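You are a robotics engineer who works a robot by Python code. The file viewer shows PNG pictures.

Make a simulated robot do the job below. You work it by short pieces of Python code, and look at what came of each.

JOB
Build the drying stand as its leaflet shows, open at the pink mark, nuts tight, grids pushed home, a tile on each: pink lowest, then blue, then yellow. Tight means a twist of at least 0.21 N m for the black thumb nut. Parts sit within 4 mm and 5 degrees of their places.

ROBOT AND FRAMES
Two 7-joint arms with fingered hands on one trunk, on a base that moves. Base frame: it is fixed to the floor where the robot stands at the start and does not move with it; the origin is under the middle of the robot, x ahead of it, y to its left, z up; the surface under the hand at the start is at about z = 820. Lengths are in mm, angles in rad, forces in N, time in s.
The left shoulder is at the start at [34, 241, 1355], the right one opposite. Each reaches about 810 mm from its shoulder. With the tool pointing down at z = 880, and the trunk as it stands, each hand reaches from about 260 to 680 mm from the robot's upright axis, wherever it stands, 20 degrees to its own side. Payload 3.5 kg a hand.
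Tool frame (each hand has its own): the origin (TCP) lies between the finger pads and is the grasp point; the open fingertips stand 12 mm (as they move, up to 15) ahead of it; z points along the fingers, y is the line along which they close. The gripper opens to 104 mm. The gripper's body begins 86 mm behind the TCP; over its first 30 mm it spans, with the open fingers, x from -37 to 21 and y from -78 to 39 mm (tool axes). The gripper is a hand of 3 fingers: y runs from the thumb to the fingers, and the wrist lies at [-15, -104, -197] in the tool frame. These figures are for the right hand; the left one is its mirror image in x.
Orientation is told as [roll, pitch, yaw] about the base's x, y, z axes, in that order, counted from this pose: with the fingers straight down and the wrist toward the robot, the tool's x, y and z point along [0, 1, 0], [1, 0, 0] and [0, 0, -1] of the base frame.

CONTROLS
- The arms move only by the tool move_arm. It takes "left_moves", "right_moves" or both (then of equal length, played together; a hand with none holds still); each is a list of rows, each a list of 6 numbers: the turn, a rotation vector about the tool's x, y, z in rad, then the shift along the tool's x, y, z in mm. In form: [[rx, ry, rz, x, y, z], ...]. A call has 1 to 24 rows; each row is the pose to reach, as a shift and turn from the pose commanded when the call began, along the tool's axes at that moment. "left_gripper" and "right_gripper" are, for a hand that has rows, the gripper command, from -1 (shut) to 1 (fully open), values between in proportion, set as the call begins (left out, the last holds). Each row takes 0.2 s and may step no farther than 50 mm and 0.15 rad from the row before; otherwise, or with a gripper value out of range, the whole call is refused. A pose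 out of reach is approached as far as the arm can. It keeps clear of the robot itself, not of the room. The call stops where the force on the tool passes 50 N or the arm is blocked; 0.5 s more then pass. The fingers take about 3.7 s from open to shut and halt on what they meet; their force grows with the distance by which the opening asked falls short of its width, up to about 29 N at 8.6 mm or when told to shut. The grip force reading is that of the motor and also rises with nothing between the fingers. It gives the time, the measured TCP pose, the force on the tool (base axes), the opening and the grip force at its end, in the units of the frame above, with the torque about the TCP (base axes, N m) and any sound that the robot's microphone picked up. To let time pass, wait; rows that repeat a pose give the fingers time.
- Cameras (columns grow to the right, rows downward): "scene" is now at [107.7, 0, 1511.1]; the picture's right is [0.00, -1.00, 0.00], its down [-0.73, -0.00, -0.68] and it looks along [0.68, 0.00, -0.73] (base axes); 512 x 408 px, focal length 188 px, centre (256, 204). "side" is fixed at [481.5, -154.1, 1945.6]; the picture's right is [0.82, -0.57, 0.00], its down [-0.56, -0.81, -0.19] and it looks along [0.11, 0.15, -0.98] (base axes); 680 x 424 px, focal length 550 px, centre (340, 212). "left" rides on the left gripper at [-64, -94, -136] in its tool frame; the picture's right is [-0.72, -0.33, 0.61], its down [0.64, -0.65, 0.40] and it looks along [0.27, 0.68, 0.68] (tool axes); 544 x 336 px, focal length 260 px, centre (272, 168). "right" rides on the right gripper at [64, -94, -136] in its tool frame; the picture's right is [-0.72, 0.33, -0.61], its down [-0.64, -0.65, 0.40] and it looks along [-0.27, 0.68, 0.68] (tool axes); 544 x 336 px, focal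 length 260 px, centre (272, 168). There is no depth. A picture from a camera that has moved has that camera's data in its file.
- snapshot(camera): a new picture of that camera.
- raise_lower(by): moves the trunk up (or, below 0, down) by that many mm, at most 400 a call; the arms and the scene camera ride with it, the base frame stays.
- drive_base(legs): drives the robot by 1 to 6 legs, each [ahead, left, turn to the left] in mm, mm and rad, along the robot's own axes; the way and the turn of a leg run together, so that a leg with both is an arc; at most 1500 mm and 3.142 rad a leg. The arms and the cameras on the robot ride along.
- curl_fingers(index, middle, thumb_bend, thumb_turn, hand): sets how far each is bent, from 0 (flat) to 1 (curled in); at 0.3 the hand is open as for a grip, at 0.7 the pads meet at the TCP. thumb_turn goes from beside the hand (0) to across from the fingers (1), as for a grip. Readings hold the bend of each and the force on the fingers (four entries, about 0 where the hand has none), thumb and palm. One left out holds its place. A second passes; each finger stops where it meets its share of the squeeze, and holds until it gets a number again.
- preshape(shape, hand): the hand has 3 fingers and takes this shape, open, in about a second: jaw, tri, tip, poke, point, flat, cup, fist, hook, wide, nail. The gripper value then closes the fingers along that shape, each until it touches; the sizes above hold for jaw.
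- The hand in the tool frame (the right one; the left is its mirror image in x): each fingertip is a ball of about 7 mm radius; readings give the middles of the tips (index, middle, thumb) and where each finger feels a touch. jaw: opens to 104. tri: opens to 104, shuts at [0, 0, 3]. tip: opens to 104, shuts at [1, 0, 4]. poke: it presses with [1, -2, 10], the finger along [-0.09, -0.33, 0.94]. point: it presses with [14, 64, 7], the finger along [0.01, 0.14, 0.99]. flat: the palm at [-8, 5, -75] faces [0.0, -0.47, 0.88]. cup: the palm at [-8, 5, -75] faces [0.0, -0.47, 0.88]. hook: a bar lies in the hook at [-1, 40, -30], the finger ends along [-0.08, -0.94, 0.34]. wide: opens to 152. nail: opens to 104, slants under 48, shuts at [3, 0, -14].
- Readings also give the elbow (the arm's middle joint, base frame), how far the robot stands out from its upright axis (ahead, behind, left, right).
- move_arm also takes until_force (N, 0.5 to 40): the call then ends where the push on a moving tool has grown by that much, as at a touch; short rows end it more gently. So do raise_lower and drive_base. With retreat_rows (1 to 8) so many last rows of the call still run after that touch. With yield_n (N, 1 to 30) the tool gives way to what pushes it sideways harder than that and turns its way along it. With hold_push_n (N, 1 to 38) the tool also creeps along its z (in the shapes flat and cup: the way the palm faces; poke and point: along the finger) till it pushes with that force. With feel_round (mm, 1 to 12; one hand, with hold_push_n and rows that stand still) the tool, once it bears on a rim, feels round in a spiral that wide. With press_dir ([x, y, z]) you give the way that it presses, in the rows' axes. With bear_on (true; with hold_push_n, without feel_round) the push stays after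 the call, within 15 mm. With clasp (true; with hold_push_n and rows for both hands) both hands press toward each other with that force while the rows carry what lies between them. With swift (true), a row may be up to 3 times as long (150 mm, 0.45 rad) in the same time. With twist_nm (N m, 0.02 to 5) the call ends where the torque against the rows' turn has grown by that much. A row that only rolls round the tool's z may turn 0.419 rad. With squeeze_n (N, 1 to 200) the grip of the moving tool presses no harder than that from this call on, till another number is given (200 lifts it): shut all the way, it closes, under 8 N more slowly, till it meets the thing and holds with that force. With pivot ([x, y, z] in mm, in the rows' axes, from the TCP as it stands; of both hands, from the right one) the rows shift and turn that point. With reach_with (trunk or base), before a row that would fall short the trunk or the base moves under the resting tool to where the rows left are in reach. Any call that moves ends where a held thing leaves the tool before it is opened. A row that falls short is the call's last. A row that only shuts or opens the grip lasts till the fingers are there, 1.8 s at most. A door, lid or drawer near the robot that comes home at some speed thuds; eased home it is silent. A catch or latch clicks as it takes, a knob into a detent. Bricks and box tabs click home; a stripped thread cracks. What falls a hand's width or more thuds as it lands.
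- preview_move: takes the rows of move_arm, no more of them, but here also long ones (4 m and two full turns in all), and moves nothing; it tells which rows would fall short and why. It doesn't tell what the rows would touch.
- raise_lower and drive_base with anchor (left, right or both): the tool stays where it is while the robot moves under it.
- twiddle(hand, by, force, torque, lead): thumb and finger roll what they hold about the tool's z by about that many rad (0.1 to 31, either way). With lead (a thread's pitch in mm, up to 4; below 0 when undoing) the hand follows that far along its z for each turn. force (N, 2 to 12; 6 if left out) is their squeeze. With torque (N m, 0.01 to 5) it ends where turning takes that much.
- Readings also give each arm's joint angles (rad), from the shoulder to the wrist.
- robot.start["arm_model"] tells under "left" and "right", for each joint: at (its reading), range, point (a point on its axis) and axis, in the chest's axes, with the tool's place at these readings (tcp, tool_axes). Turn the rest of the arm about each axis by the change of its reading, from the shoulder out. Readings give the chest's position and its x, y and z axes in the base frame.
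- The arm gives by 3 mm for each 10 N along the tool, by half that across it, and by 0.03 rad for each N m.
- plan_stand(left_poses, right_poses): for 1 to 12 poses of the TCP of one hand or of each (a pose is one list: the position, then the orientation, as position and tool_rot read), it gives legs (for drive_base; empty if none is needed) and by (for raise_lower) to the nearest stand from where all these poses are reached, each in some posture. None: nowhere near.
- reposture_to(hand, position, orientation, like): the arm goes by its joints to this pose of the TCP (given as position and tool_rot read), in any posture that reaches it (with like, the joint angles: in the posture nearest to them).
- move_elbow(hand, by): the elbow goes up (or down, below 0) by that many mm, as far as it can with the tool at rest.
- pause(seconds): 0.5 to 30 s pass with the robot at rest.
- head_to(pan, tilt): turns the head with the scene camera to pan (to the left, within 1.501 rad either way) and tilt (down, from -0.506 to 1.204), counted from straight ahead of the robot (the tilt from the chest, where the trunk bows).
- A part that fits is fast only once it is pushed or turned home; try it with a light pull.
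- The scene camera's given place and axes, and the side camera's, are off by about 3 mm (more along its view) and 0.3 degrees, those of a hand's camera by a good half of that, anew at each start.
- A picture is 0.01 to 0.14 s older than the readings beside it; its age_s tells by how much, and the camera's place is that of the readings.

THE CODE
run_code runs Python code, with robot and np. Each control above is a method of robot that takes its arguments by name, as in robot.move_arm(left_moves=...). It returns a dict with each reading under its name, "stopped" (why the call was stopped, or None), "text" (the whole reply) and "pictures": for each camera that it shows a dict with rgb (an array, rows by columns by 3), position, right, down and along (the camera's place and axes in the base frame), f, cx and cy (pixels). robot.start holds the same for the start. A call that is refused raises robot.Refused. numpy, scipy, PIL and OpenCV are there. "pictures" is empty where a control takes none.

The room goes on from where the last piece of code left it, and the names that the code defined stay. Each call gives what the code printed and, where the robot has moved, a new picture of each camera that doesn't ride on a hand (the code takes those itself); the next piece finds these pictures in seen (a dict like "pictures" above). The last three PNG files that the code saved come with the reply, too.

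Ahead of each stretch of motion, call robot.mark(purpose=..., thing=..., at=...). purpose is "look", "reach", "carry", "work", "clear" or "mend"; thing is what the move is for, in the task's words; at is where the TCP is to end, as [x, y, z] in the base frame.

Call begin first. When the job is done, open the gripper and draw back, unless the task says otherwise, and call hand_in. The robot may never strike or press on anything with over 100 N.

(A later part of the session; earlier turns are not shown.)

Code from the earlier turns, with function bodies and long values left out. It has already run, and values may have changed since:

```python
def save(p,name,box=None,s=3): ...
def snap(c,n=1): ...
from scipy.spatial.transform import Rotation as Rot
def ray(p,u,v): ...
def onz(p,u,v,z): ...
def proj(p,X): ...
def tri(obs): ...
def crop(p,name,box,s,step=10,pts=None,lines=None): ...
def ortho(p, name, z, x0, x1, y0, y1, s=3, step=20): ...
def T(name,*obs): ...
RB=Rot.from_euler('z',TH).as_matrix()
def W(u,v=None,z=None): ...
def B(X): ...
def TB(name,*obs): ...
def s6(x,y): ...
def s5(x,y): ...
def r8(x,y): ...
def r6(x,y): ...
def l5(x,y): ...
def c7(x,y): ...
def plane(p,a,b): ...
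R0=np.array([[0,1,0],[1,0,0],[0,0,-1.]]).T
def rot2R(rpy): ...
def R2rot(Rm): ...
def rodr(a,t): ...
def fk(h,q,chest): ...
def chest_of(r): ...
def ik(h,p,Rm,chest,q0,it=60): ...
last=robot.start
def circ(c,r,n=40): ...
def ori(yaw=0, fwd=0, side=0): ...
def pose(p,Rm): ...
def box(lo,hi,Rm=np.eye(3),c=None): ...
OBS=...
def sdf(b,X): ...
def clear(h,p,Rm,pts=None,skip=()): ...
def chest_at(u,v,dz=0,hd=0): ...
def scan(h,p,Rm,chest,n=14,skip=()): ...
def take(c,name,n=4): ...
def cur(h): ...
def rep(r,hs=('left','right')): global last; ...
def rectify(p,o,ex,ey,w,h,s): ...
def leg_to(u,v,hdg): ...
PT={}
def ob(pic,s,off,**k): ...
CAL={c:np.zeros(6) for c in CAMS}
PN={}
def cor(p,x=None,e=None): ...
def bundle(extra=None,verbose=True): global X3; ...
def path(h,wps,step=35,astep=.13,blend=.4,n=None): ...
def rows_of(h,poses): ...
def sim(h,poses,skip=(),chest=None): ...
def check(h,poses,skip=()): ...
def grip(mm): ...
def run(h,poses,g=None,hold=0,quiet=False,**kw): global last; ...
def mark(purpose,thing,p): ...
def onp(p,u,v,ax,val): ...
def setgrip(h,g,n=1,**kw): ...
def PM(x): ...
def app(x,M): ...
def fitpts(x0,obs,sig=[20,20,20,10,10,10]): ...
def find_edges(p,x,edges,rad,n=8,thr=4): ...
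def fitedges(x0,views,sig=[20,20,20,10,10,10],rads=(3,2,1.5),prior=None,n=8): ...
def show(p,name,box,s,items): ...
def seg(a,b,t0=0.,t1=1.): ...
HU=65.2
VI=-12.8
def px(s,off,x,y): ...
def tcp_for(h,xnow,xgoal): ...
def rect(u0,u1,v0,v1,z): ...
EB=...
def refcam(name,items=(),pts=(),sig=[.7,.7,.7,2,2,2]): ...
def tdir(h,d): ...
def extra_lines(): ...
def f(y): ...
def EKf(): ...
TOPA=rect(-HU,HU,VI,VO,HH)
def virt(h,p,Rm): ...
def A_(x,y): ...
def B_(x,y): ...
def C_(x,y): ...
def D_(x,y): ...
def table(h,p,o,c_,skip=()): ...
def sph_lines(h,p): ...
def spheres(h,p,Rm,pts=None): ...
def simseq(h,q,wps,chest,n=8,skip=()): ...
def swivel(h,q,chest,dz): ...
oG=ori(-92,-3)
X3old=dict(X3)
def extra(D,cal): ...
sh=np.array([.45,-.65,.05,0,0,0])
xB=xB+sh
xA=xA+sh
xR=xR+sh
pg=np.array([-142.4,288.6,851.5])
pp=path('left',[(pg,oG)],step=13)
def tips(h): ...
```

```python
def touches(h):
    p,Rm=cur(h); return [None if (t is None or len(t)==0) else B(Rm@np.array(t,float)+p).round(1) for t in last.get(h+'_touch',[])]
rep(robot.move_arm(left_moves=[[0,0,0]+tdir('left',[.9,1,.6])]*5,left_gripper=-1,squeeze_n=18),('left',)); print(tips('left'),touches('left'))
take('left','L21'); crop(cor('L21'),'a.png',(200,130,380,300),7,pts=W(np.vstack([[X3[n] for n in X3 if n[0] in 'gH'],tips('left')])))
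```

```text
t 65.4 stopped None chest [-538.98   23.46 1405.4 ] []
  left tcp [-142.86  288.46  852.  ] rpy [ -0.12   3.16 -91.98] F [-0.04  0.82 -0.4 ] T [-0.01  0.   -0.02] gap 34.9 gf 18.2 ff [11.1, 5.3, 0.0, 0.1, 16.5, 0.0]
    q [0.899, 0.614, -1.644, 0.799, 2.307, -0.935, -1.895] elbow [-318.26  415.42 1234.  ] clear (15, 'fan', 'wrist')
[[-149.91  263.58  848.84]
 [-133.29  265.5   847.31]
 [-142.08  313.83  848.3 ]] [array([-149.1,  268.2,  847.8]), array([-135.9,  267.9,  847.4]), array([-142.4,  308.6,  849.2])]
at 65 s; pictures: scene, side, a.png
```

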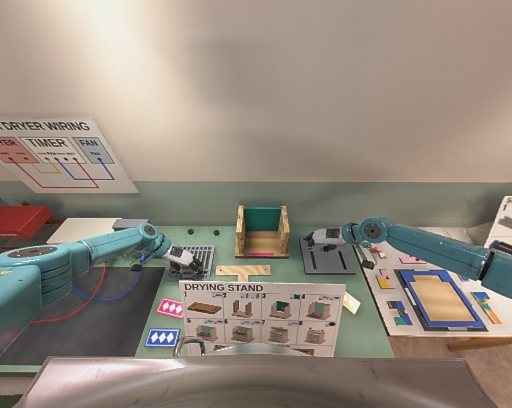

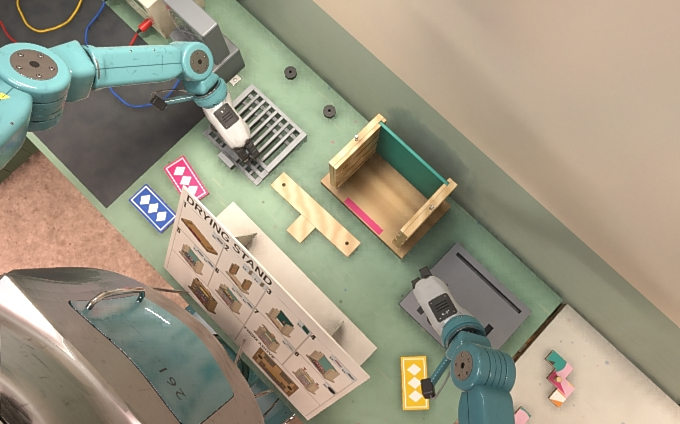

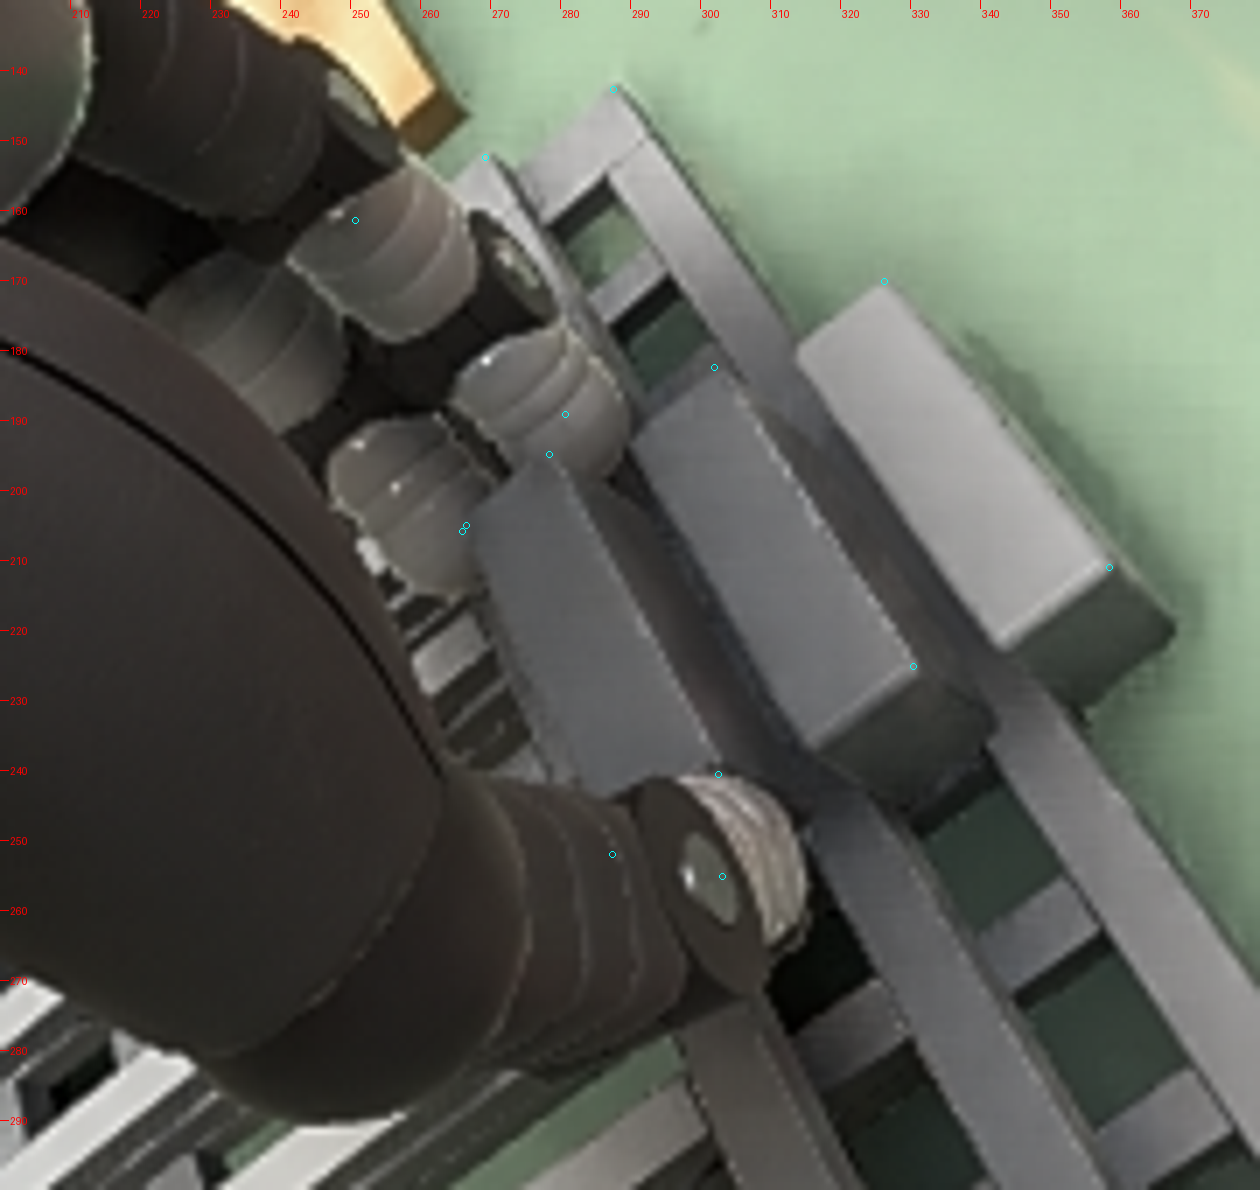

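```python
gG=cur('left'); pG=B(gG[0]); xG0=np.array([-21.1,288.6,835.8,0,0,-.1])
mark('carry','lowest grid',[-188,0,875])
run('left',[(W(pG+[0,0,z]),gG[1]) for z in (0,3,9,17,25)],squeeze_n=26); print(tips('left'),touches('left'))
GW=82.;GD=113.3;GT=3.
GTOP=rect(-GD,0,-GW,GW,GT); HTOP=rect(-126.3,-114.4,-19.5,19.5,16.6)
def moved(h,g0,x0):
    p,Rm=cur(h); D=RB.T@Rm@g0[1].T@RB; t,Ra=PM(x0)
    return np.r_[D@(t-B(g0[0]))+B(p),np.degrees(Rot.from_matrix(D@Ra).as_rotvec())]
xG=moved('left',gG,xG0)
take('left','L22');take('right','R22');take('side','S22');take('scene','C22')
show(cor('L22'),'a.png',(150,100,450,336),5,[(xG,GTOP+HTOP)])
show(cor('R22'),'b.png',(190,0,300,80),11,[(xG,GTOP)])
```

```text
t 66.8 stopped None chest [-539.08   23.47 1405.4 ] []
  left tcp [-142.13  288.01  878.  ] rpy [ -0.01   3.15 -91.98] F [-0.61  0.02 -0.3 ] T [0.   0.02 0.01] gap 26.5 gf 26.0 ff [22.7, 3.6, 0.0, 0.0, 23.3, 0.0]
    q [0.977, 0.7, -1.723, 0.969, 2.314, -0.888, -1.812] elbow [-318.14  435.49 1256.6 ] clear (29, 'fan', 'wrist')
[[-150.66  262.08  874.17]
 [-132.37  272.86  875.66]
 [-139.78  309.54  876.27]] [array([-149.1,  266.2,  874.5]), array([-137.5,  272.9,  876.2]), array([-140.8,  305. ,  874.4])]
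at 67 s; pictures: scene, side, a.png, b.png
```

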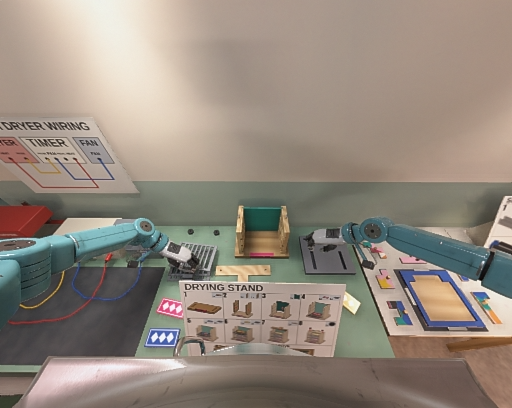

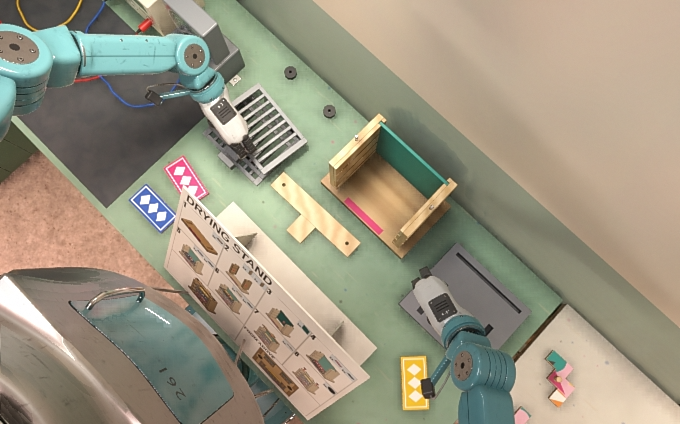

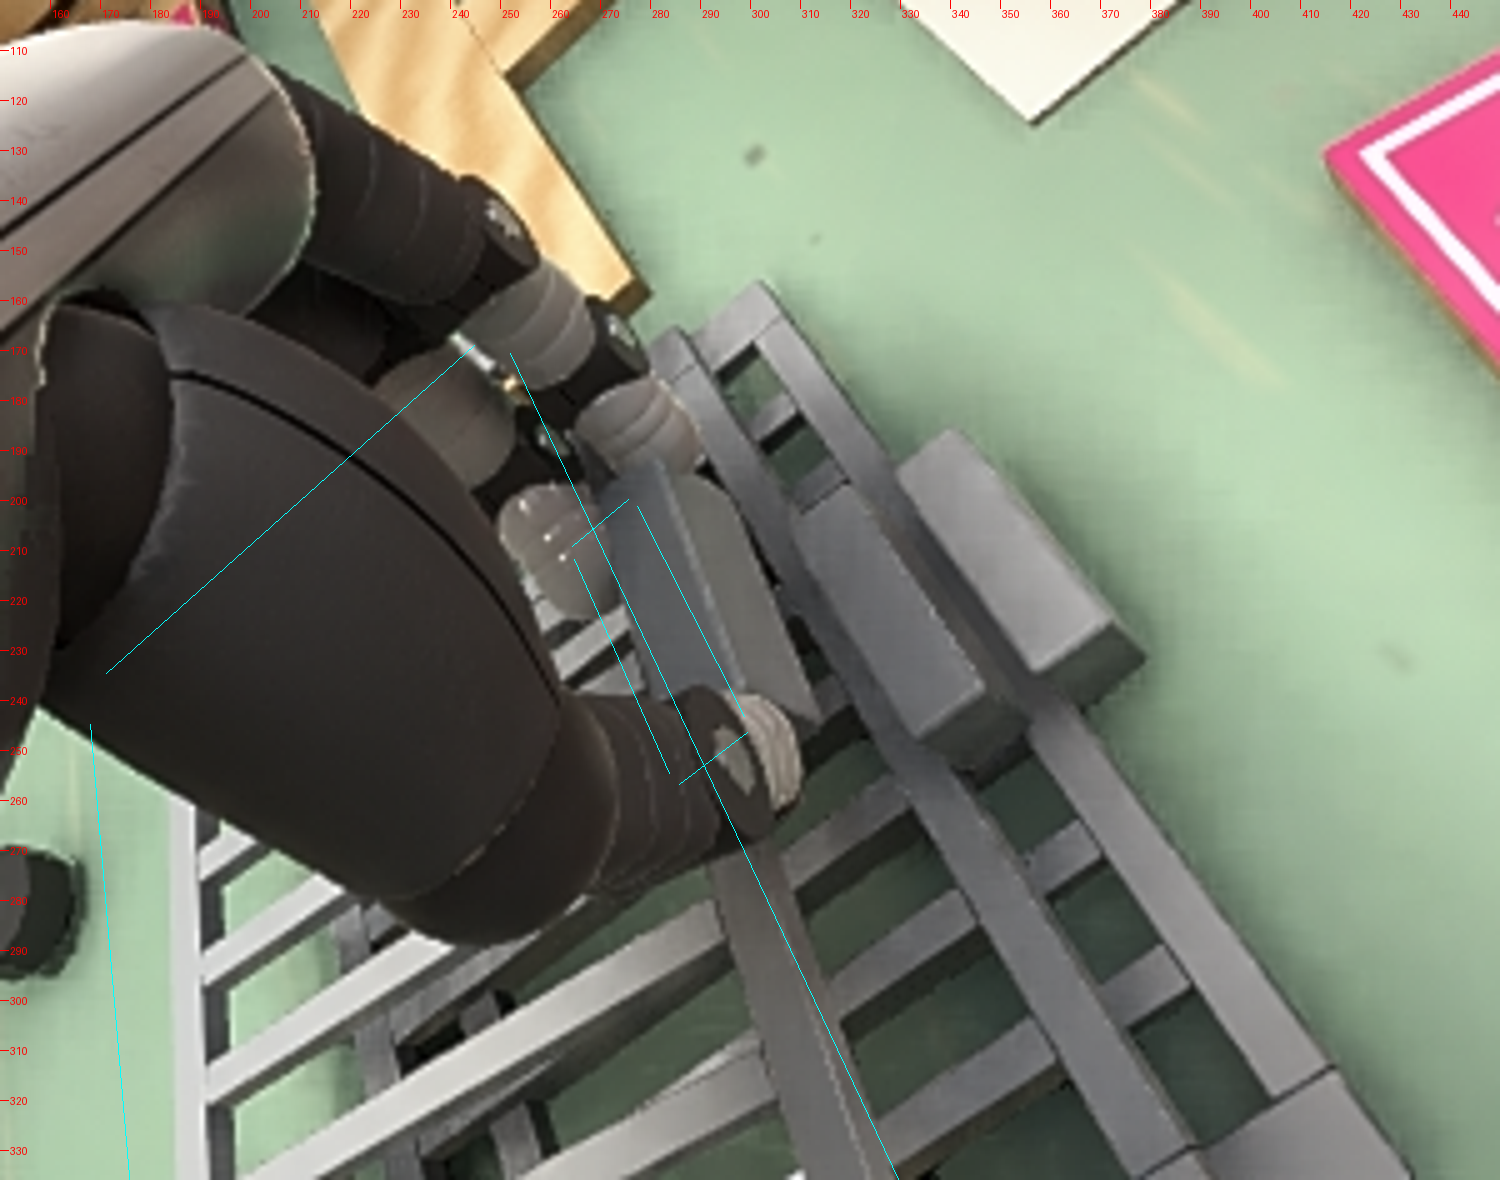

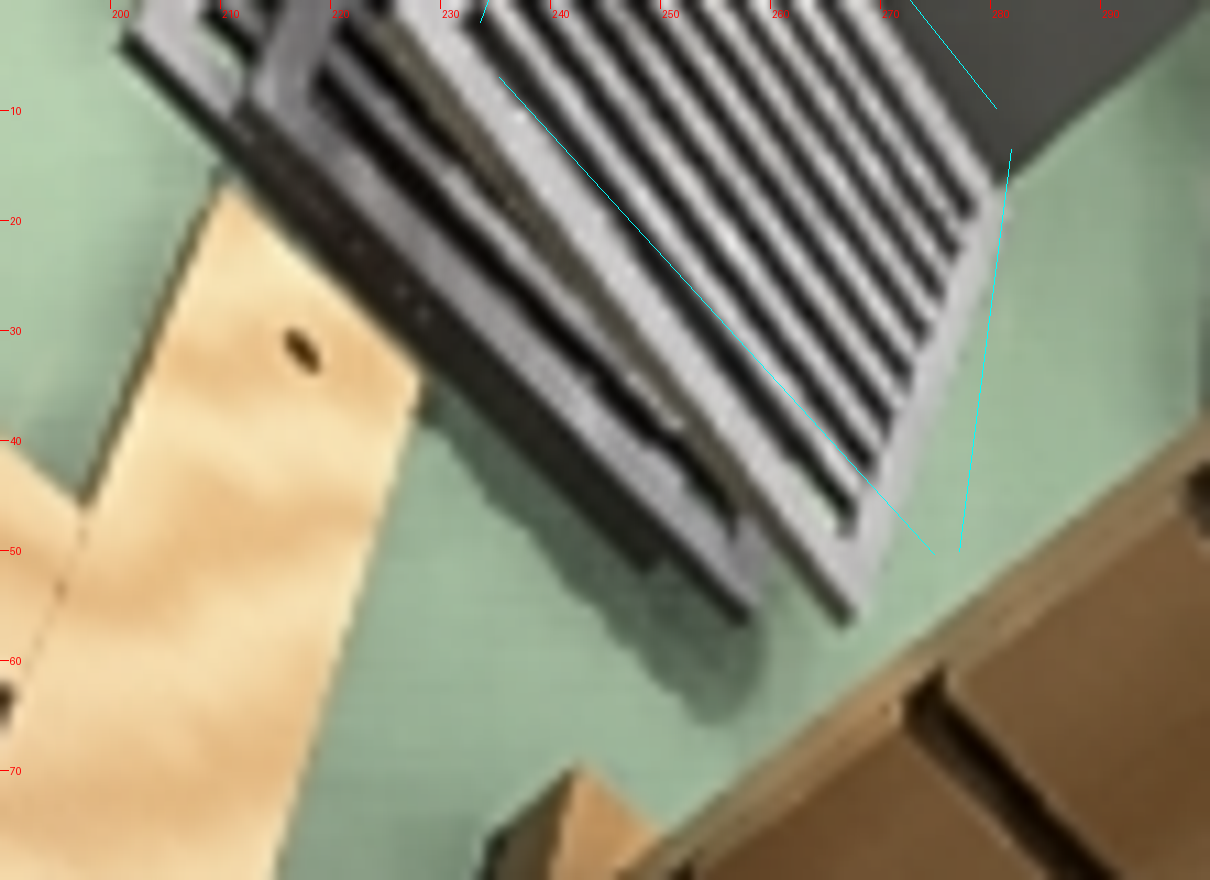

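```python
l,r_,s=cor('L22'),cor('R22'),cor('S22')
crop(s,'c.png',(200,75,315,195),9)
x=fitpts(xG+[0,0,-25,0,12,0],[(r_,[0,-GW,GT],px(11,(190,0),862,612)),(r_,[0,GW,GT],px(11,(190,0),1010,200)),(l,[-126.3,-19.5,16.6],px(5,(150,100),660,452)),(s,[0,GW,GT],np.array([257,83.5])),(s,[0,-GW,GT],np.array([307.5,140]))],sig=[20,20,20,10,10,10])
EG_L=[seg([0,30,GT],[0,GW,GT]),seg([-GD,30,GT],[-GD,60,GT]),seg([-126.3,-17,16.6],[-126.3,10,16.6])]
show(l,'a.png',(150,100,450,336),4,[(x,GTOP+HTOP)]); show(r_,'b.png',(190,0,300,80),9,[(x,GTOP)]); show(s,'c.png',(200,75,315,195),9,[(x,GTOP)])
print(app(x,[[0,GW,-3],[0,-GW,-3],[-GD,GW,-3],[-GD,-GW,-3],[-126.3,19.5,-3],[-126.3,-19.5,-3]]))
```

```text
pts fit [-25.16 272.33 855.42   2.09   1.63  -5.02] sd [0.31 0.53 0.63 0.4  0.45 0.27] res [ 0.3 -0.1 -0.6 -0.9 -0.2  0.4  0.2 -0.   0.3  0.9]
[[ -18.02  354.08  855.31]
 [ -32.45  190.82  849.54]
 [-130.84  363.93  858.71]
 [-145.27  200.67  852.94]
 [-149.28  302.85  856.9 ]
 [-152.72  264.02  855.53]]
at 67 s; pictures: a.png, b.png, c.png
```

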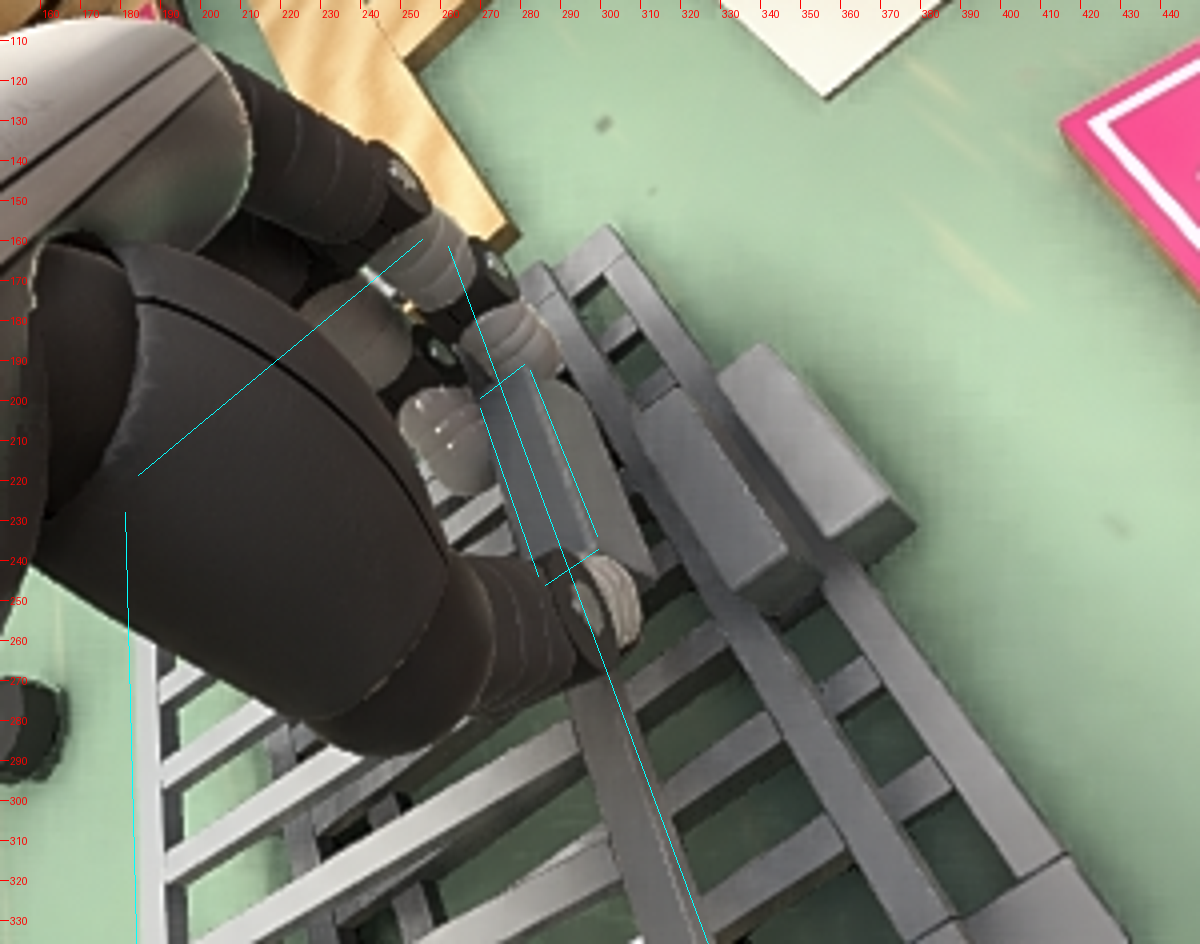

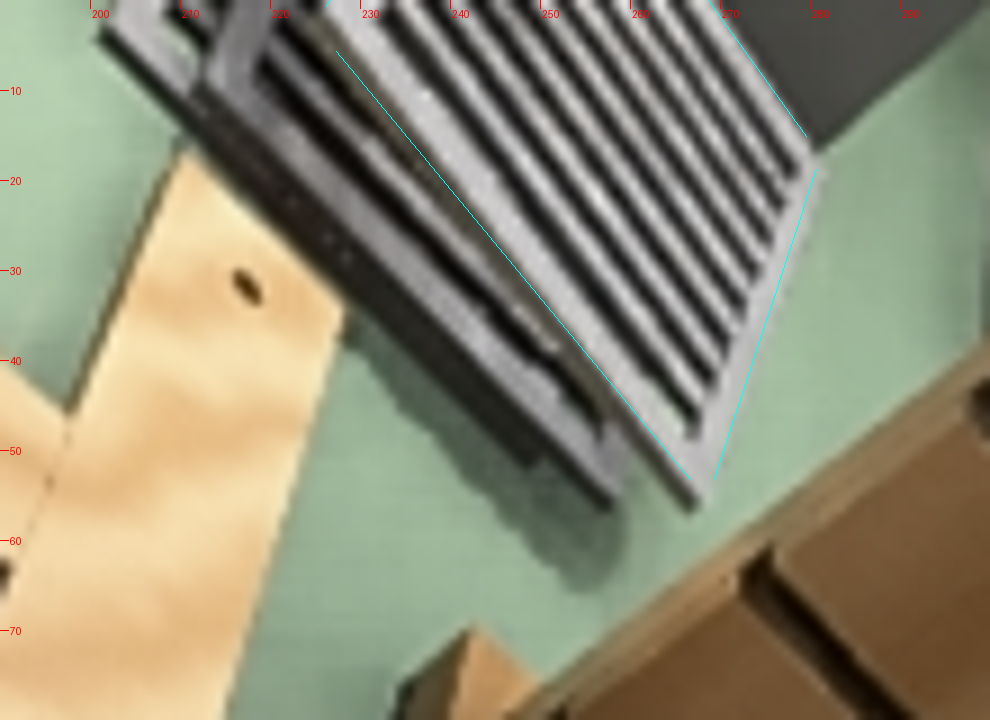

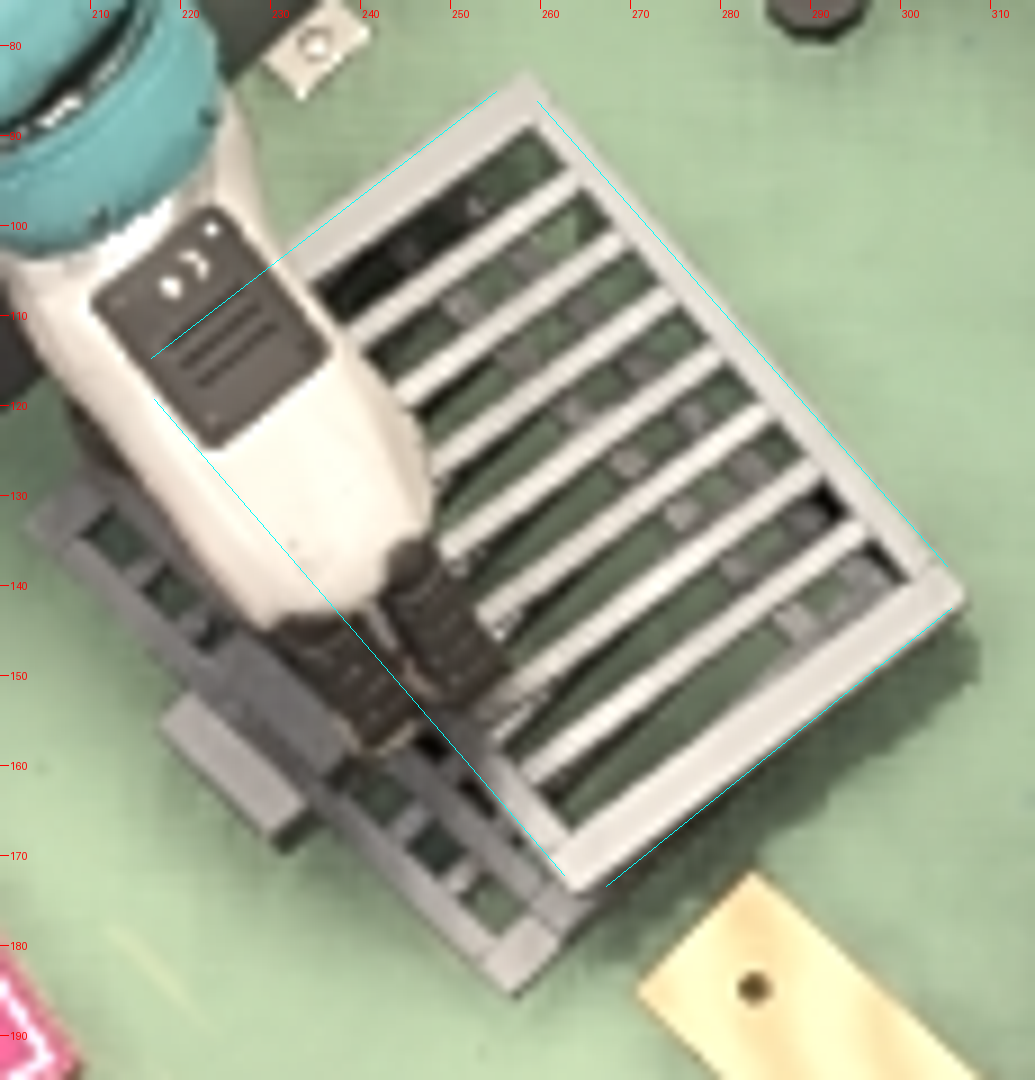

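```python
refcam('R22',[(xB,[EB[3],seg(*EB[0],0,.2)]+EB[12:])],[(X3[n],PT[n]['R18']) for n in ['hR','hL']][:0]+[(X3['hL'],px(11,(190,0),302,351))]); r_=cor('R22')
refcam('L22',[],[(X3[n],px(5,(150,100),*a)) for n,a in [('g3FR',(757,279)),('g2FR',(677,326)),('H3FR',(948,426)),('H3FL',(1110,622)),('H2FL',(984,690)),('H2FR',(850,482)),('tFL',(637,278))]]); l=cor('L22')
x=fitpts(x,[(r_,[0,-GW,GT],px(11,(190,0),862,612)),(r_,[0,GW,GT],px(11,(190,0),1010,200)),(l,[-126.3,-19.5,16.6],px(5,(150,100),660,452)),(s,[0,GW,GT],px(9,(200,75),526,68)),(s,[0,-GW,GT],px(9,(200,75),969,597)),(s,[-GD,-GW,GT],px(9,(200,75),578,893))])
xG=fitedges(x,[(l,[seg([0,35,GT],[0,GW,GT]),seg([-GD,32,-GT],[-GD,55,-GT])]),(r_,[seg([0,-GW,-GT],[-90,-GW,-GT],.02,.15),seg([0,-GW,GT],[-90,-GW,GT]),seg([0,GW,GT],[-40,GW,GT])]),(s,[GTOP[0],GTOP[1],seg([0,GW,GT],[-60,GW,GT])])],rads=(2,1.5,1.2))
print(app(xG,[[0,GW,-3],[0,-GW,-3],[-GD,GW,-3],[-GD,-GW,-3],[-126.3,19.5,-3],[-126.3,-19.5,-3]]))
show(l,'a.png',(150,100,450,336),4,[(xG,GTOP+HTOP)]); show(r_,'b.png',(190,0,300,80),9,[(xG,GTOP)]); show(s,'c.png',(200,75,315,195),7,[(xG,GTOP)])
```

```text
cam R22 [ 0.01 -0.33  0.61  0.5   0.01 -0.58] n 42 rms 0.49
cam L22 [-0.31  2.   -0.31 -2.62 -1.66 -0.16] n 0 rms 0.74
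pts fit [-24.02 272.46 855.03   2.29   2.28  -6.23] sd [0.27 0.51 0.63 0.4  0.38 0.23] res [-0.1  0.   0.2  0.3  0.  -0.1 -0.2  0.1 -0.2 -0.3 -0.   0.2]
edge fit [-24.23 271.84 855.19   2.03   2.51  -6.32] sd [0.27 0.38 0.35 0.15 0.42 0.32] n 55 rms 0.19
[[ -15.27  353.4   854.89]
 [ -33.43  190.5   849.49]
 [-127.77  365.77  860.06]
 [-145.94  202.87  854.66]
 [-147.61  305.11  858.59]
 [-151.92  266.37  857.31]]
at 67 s; pictures: a.png, b.png, c.png
```

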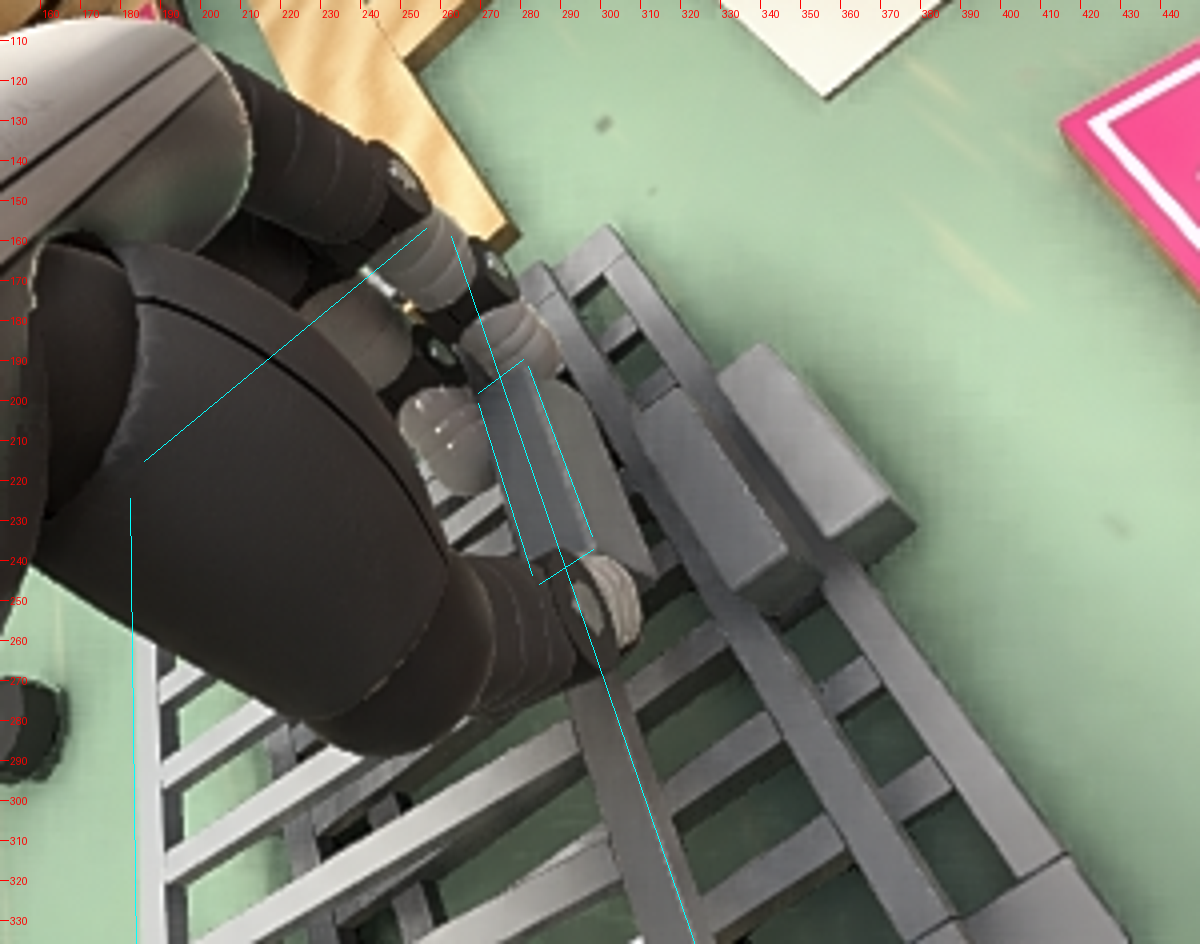

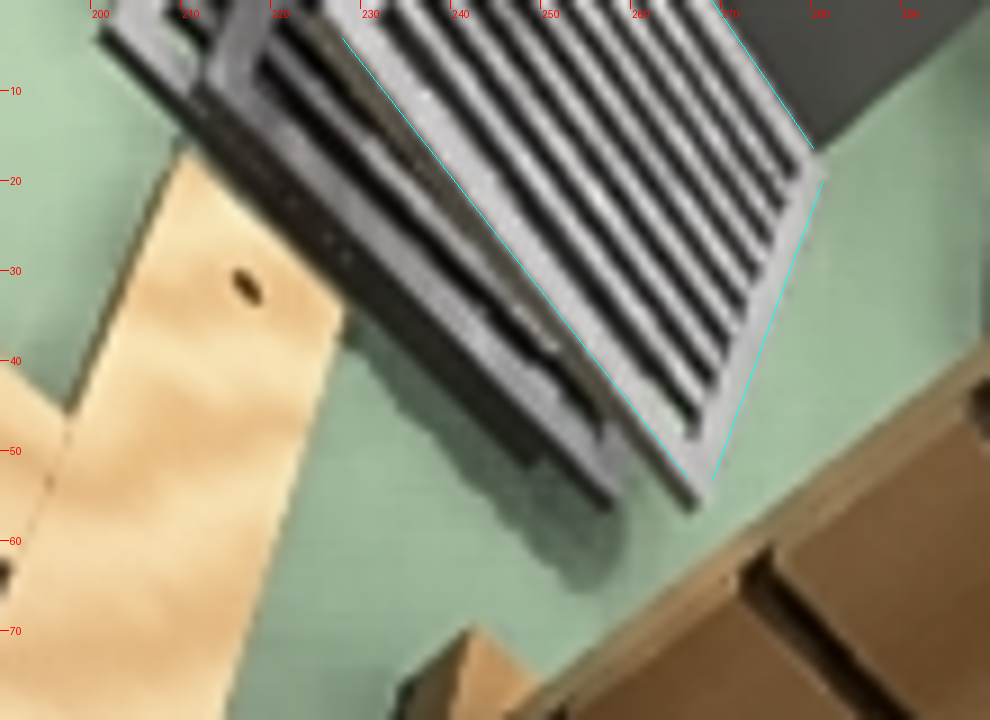

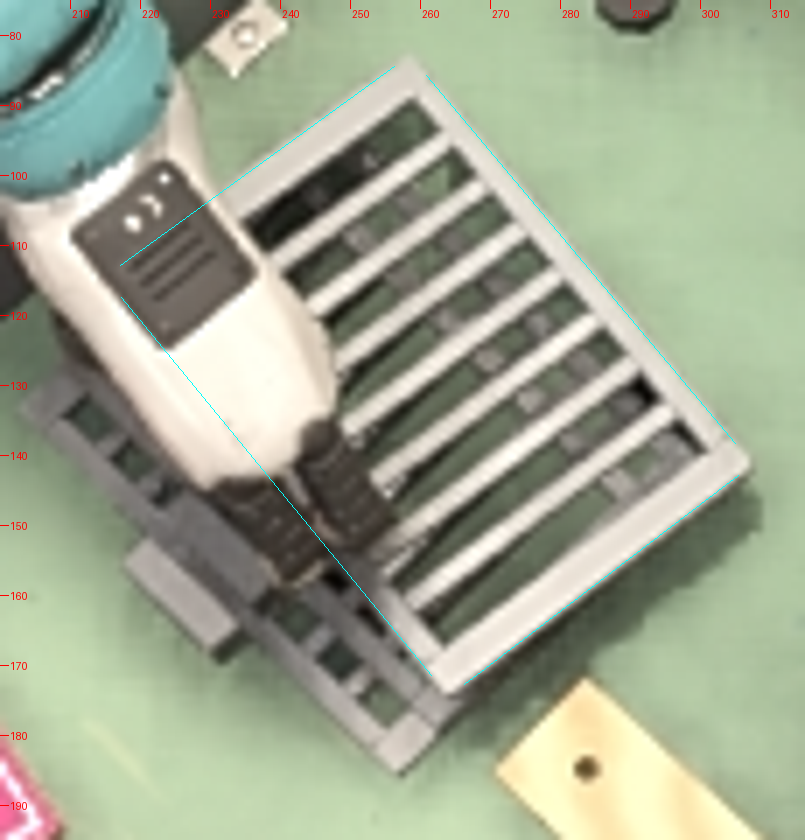

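```python
GZ=[17.7,65.8,113.9]
def mouth(sg,z,hh=4.7): return [seg([-HU,sg*VI,z-hh],[-HU,sg*-5.6,z-hh]),seg([-HU,sg*-5.6,z-hh],[-HU,sg*-5.6,z+hh]),seg([-HU,sg*VI,z+hh],[-HU,sg*-5.6,z+hh])]
MA=sum([mouth(1,z) for z in GZ],[]); MR=sum([mouth(-1,z) for z in GZ],[])
GA=[seg([-55,VI,z+d],[48,VI,z+d]) for z in GZ for d in(-3.6,3.6)]
show(r_,'a.png',(215,105,345,185),11,[(xR,MR),(xB,EB)]); show(r_,'b.png',(235,10,380,130),9,[(xA,MA+GA+TOPA)])
for e in GA:
    E=find_edges(r_,xA,[e],2); print(e[0][2],np.mean([onp(r_,*a[3],1,app(xA,a[1])[1])[2] for a in E]).round(2),len(E))
g=tcp_for('left',xG,[-73,-.4,861,0,0,-.1]); print(g[0],np.degrees(Rot.from_matrix(RB.T@g[1]@R0.T).as_euler('XYZ')))
pp=path('left',[([-170,272,g[0][2]+6],g[1]),(g[0]+[-4,195,6],g[1]),g],step=26); check('left',pp);
```

```text
14.1 857.27 8
21.3 864.07 8
62.199999999999996 905.26 8
69.39999999999999 911.91 8
110.30000000000001 952.81 8
117.5 959.74 8
[-192.88    3.57  878.25] [ -2.24   0.53 -85.82]
left rows 13 worst (17, 'leaflet', 'cam', 7) ikerr 0.1 q [ 1.21  0.18 -2.25  1.3   2.02 -0.13 -0.81] elbow [-247.95  297.28 1274.72]
preview: every row is in reach
left fingertips at the last pose, as now bent (base frame): [[509.0, -61.0, 874.0], [523.0, -45.0, 875.0], [505.0, -12.0, 874.0]]
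at 67 s; pictures: scene, side, a.png, b.png
```

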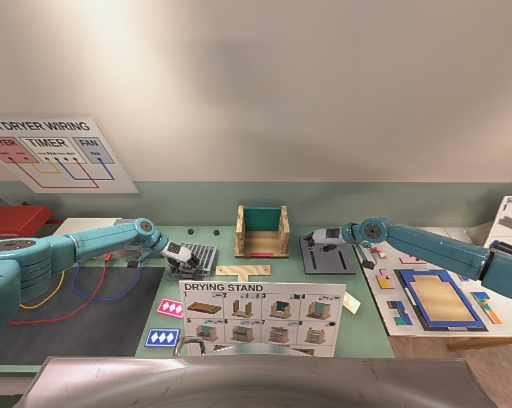

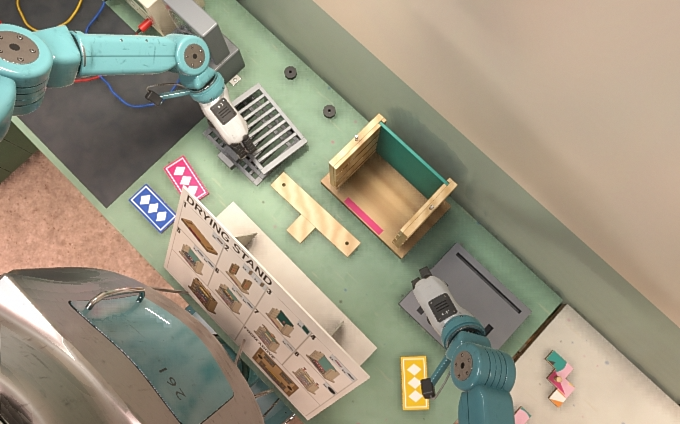

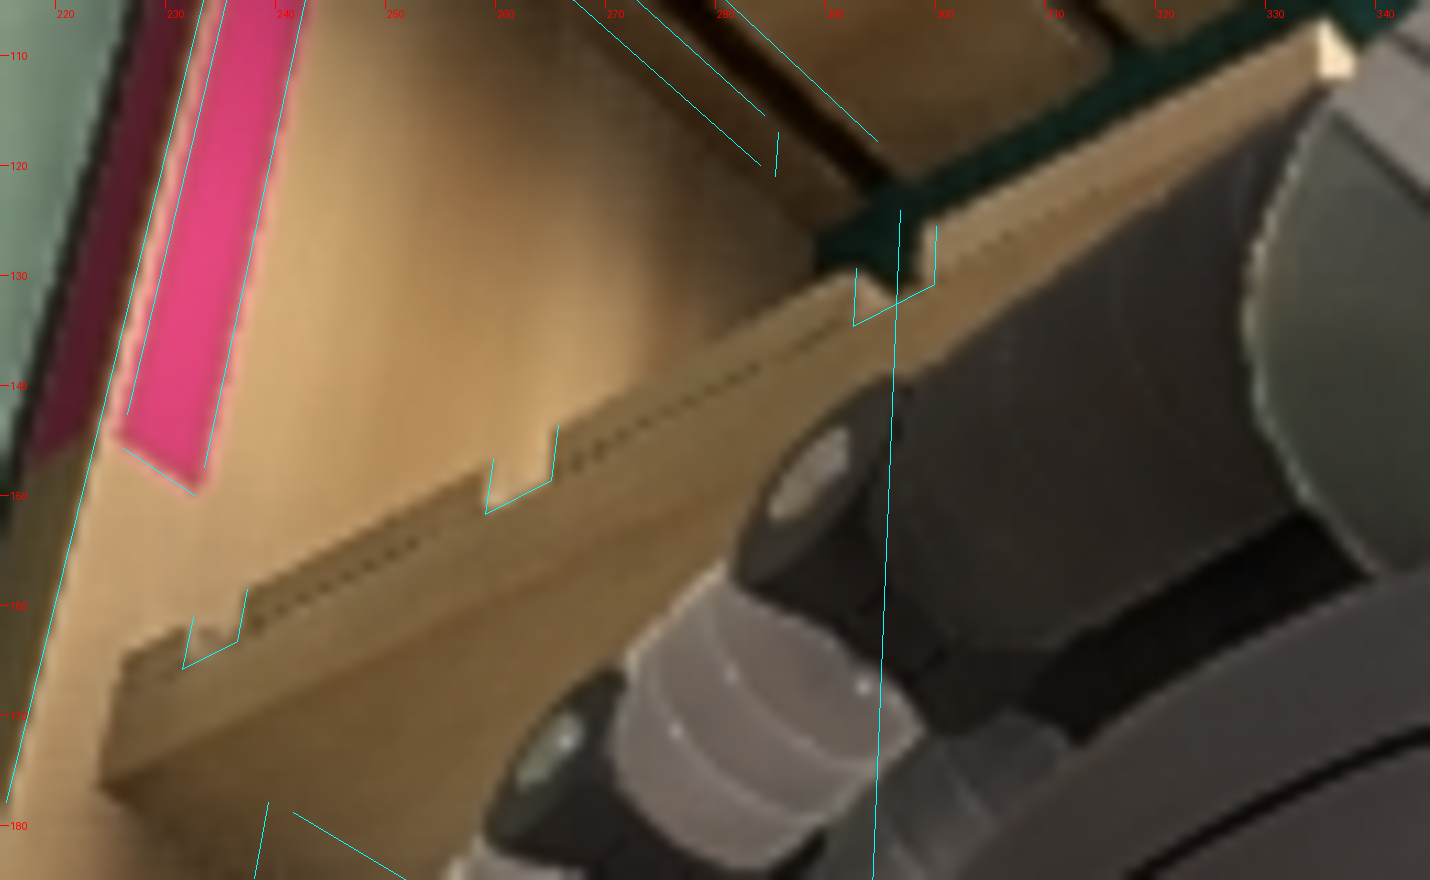

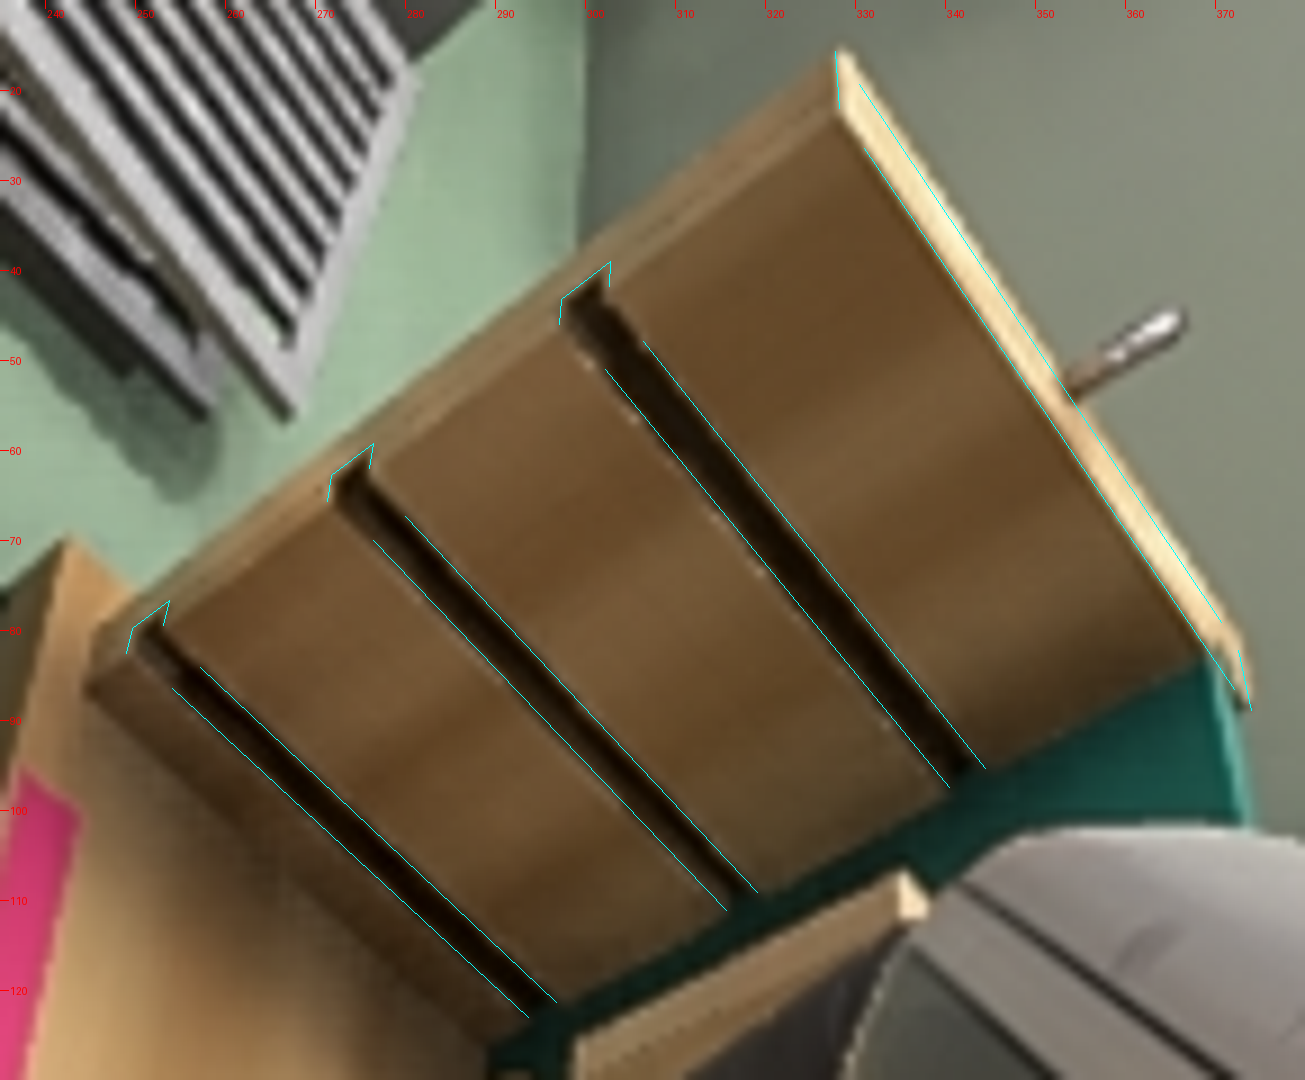

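```python
def rmix(a,b,t): return Rot.from_rotvec(Rot.from_matrix(b@a.T).as_rotvec()*t).as_matrix()@a
def gridclear(h,poses,x,skip=('bench',)):
    g0=cur(h); t,Ra=PM(x); M=np.array([[u,v,z] for u in np.linspace(-GD,0,8) for v in np.linspace(-GW,GW,21) for z in(-3,3)]); X=(W(app(x,M))-g0[0])@g0[1]; best=(1e9,)
    for i,(p,Rm) in enumerate(poses):
        Y=B(X@Rm.T+p)
        for k,b in OBS.items():
            d=sdf(b,Y).min()
            if k not in skip and d<best[0]: best=(round(float(d),1),k,i)
    print('grid clear',best); return best[0]
Rn=cur('left')[1]
pp=path('left',[([-172,272,g[0][2]+8],rmix(Rn,g[1],.15)),(g[0]+[-2,205,8],rmix(Rn,g[1],.4)),g],step=24); (c,e),t=check('left',pp); gc=gridclear('left',pp,xG)
if c>14 and gc>5:
    g0=cur('left'); run('left',pp); print(tips('left'),touches('left')); xG=moved('left',g0,xG); print(xG)
    take('left','L23');take('right','R23');take('side','S23')
    show(cor('L23'),'a.png',(60,60,400,336),4.3,[(xG,GTOP+HTOP),(xA,MA),(xR,MR),(xB,EB)]); show(cor('R23'),'b.png',(130,0,330,200),7,[(xG,GTOP),(xA,MA),(xR,MR)]); show(cor('S23'),'c.png',(280,150,420,290),8,[(xG,GTOP)])
```

```text
left rows 14 worst (21, 'leaflet', 'cam', 8) ikerr 0.0 q [ 1.2   0.19 -2.23  1.3   1.96 -0.15 -0.77] elbow [-249.39  299.43 1272.31]
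preview: every row is in reach
left fingertips at the last pose, as now bent (base frame): [[509.0, -61.0, 874.0], [523.0, -45.0, 875.0], [505.0, -12.0, 874.0]]
grid clear (8.2, 'sideA', 11)
t 70.1 stopped None chest [-538.45   24.06 1405.  ] []
  left tcp [-193.95    4.98  876.9 ] rpy [ -2.51   0.5  -85.74] F [-0.41 -0.02  0.3 ] T [0.   0.02 0.03] gap 26.0 gf 25.8 ff [23.5, 1.2, 0.0, 0.0, 23.0, 0.1]
    q [1.192, 0.194, -2.232, 1.306, 1.976, -0.138, -0.787] elbow [-249.74  301.67 1268.7 ] clear (21, 'leaflet', 'cam')
[[-199.42  -21.86  873.82]
 [-181.28   -9.45  874.22]
 [-195.83   27.09  873.75]] [array([-199.7,  -18.9,  874.5]), array([-187.8,  -12.4,  876.2]), array([-195.5,   21.8,  874.1])]
[-74.06   1.09 859.71  -0.27  -0.02  -0.02]
at 70 s; pictures: scene, side, a.png, b.png, c.png
```

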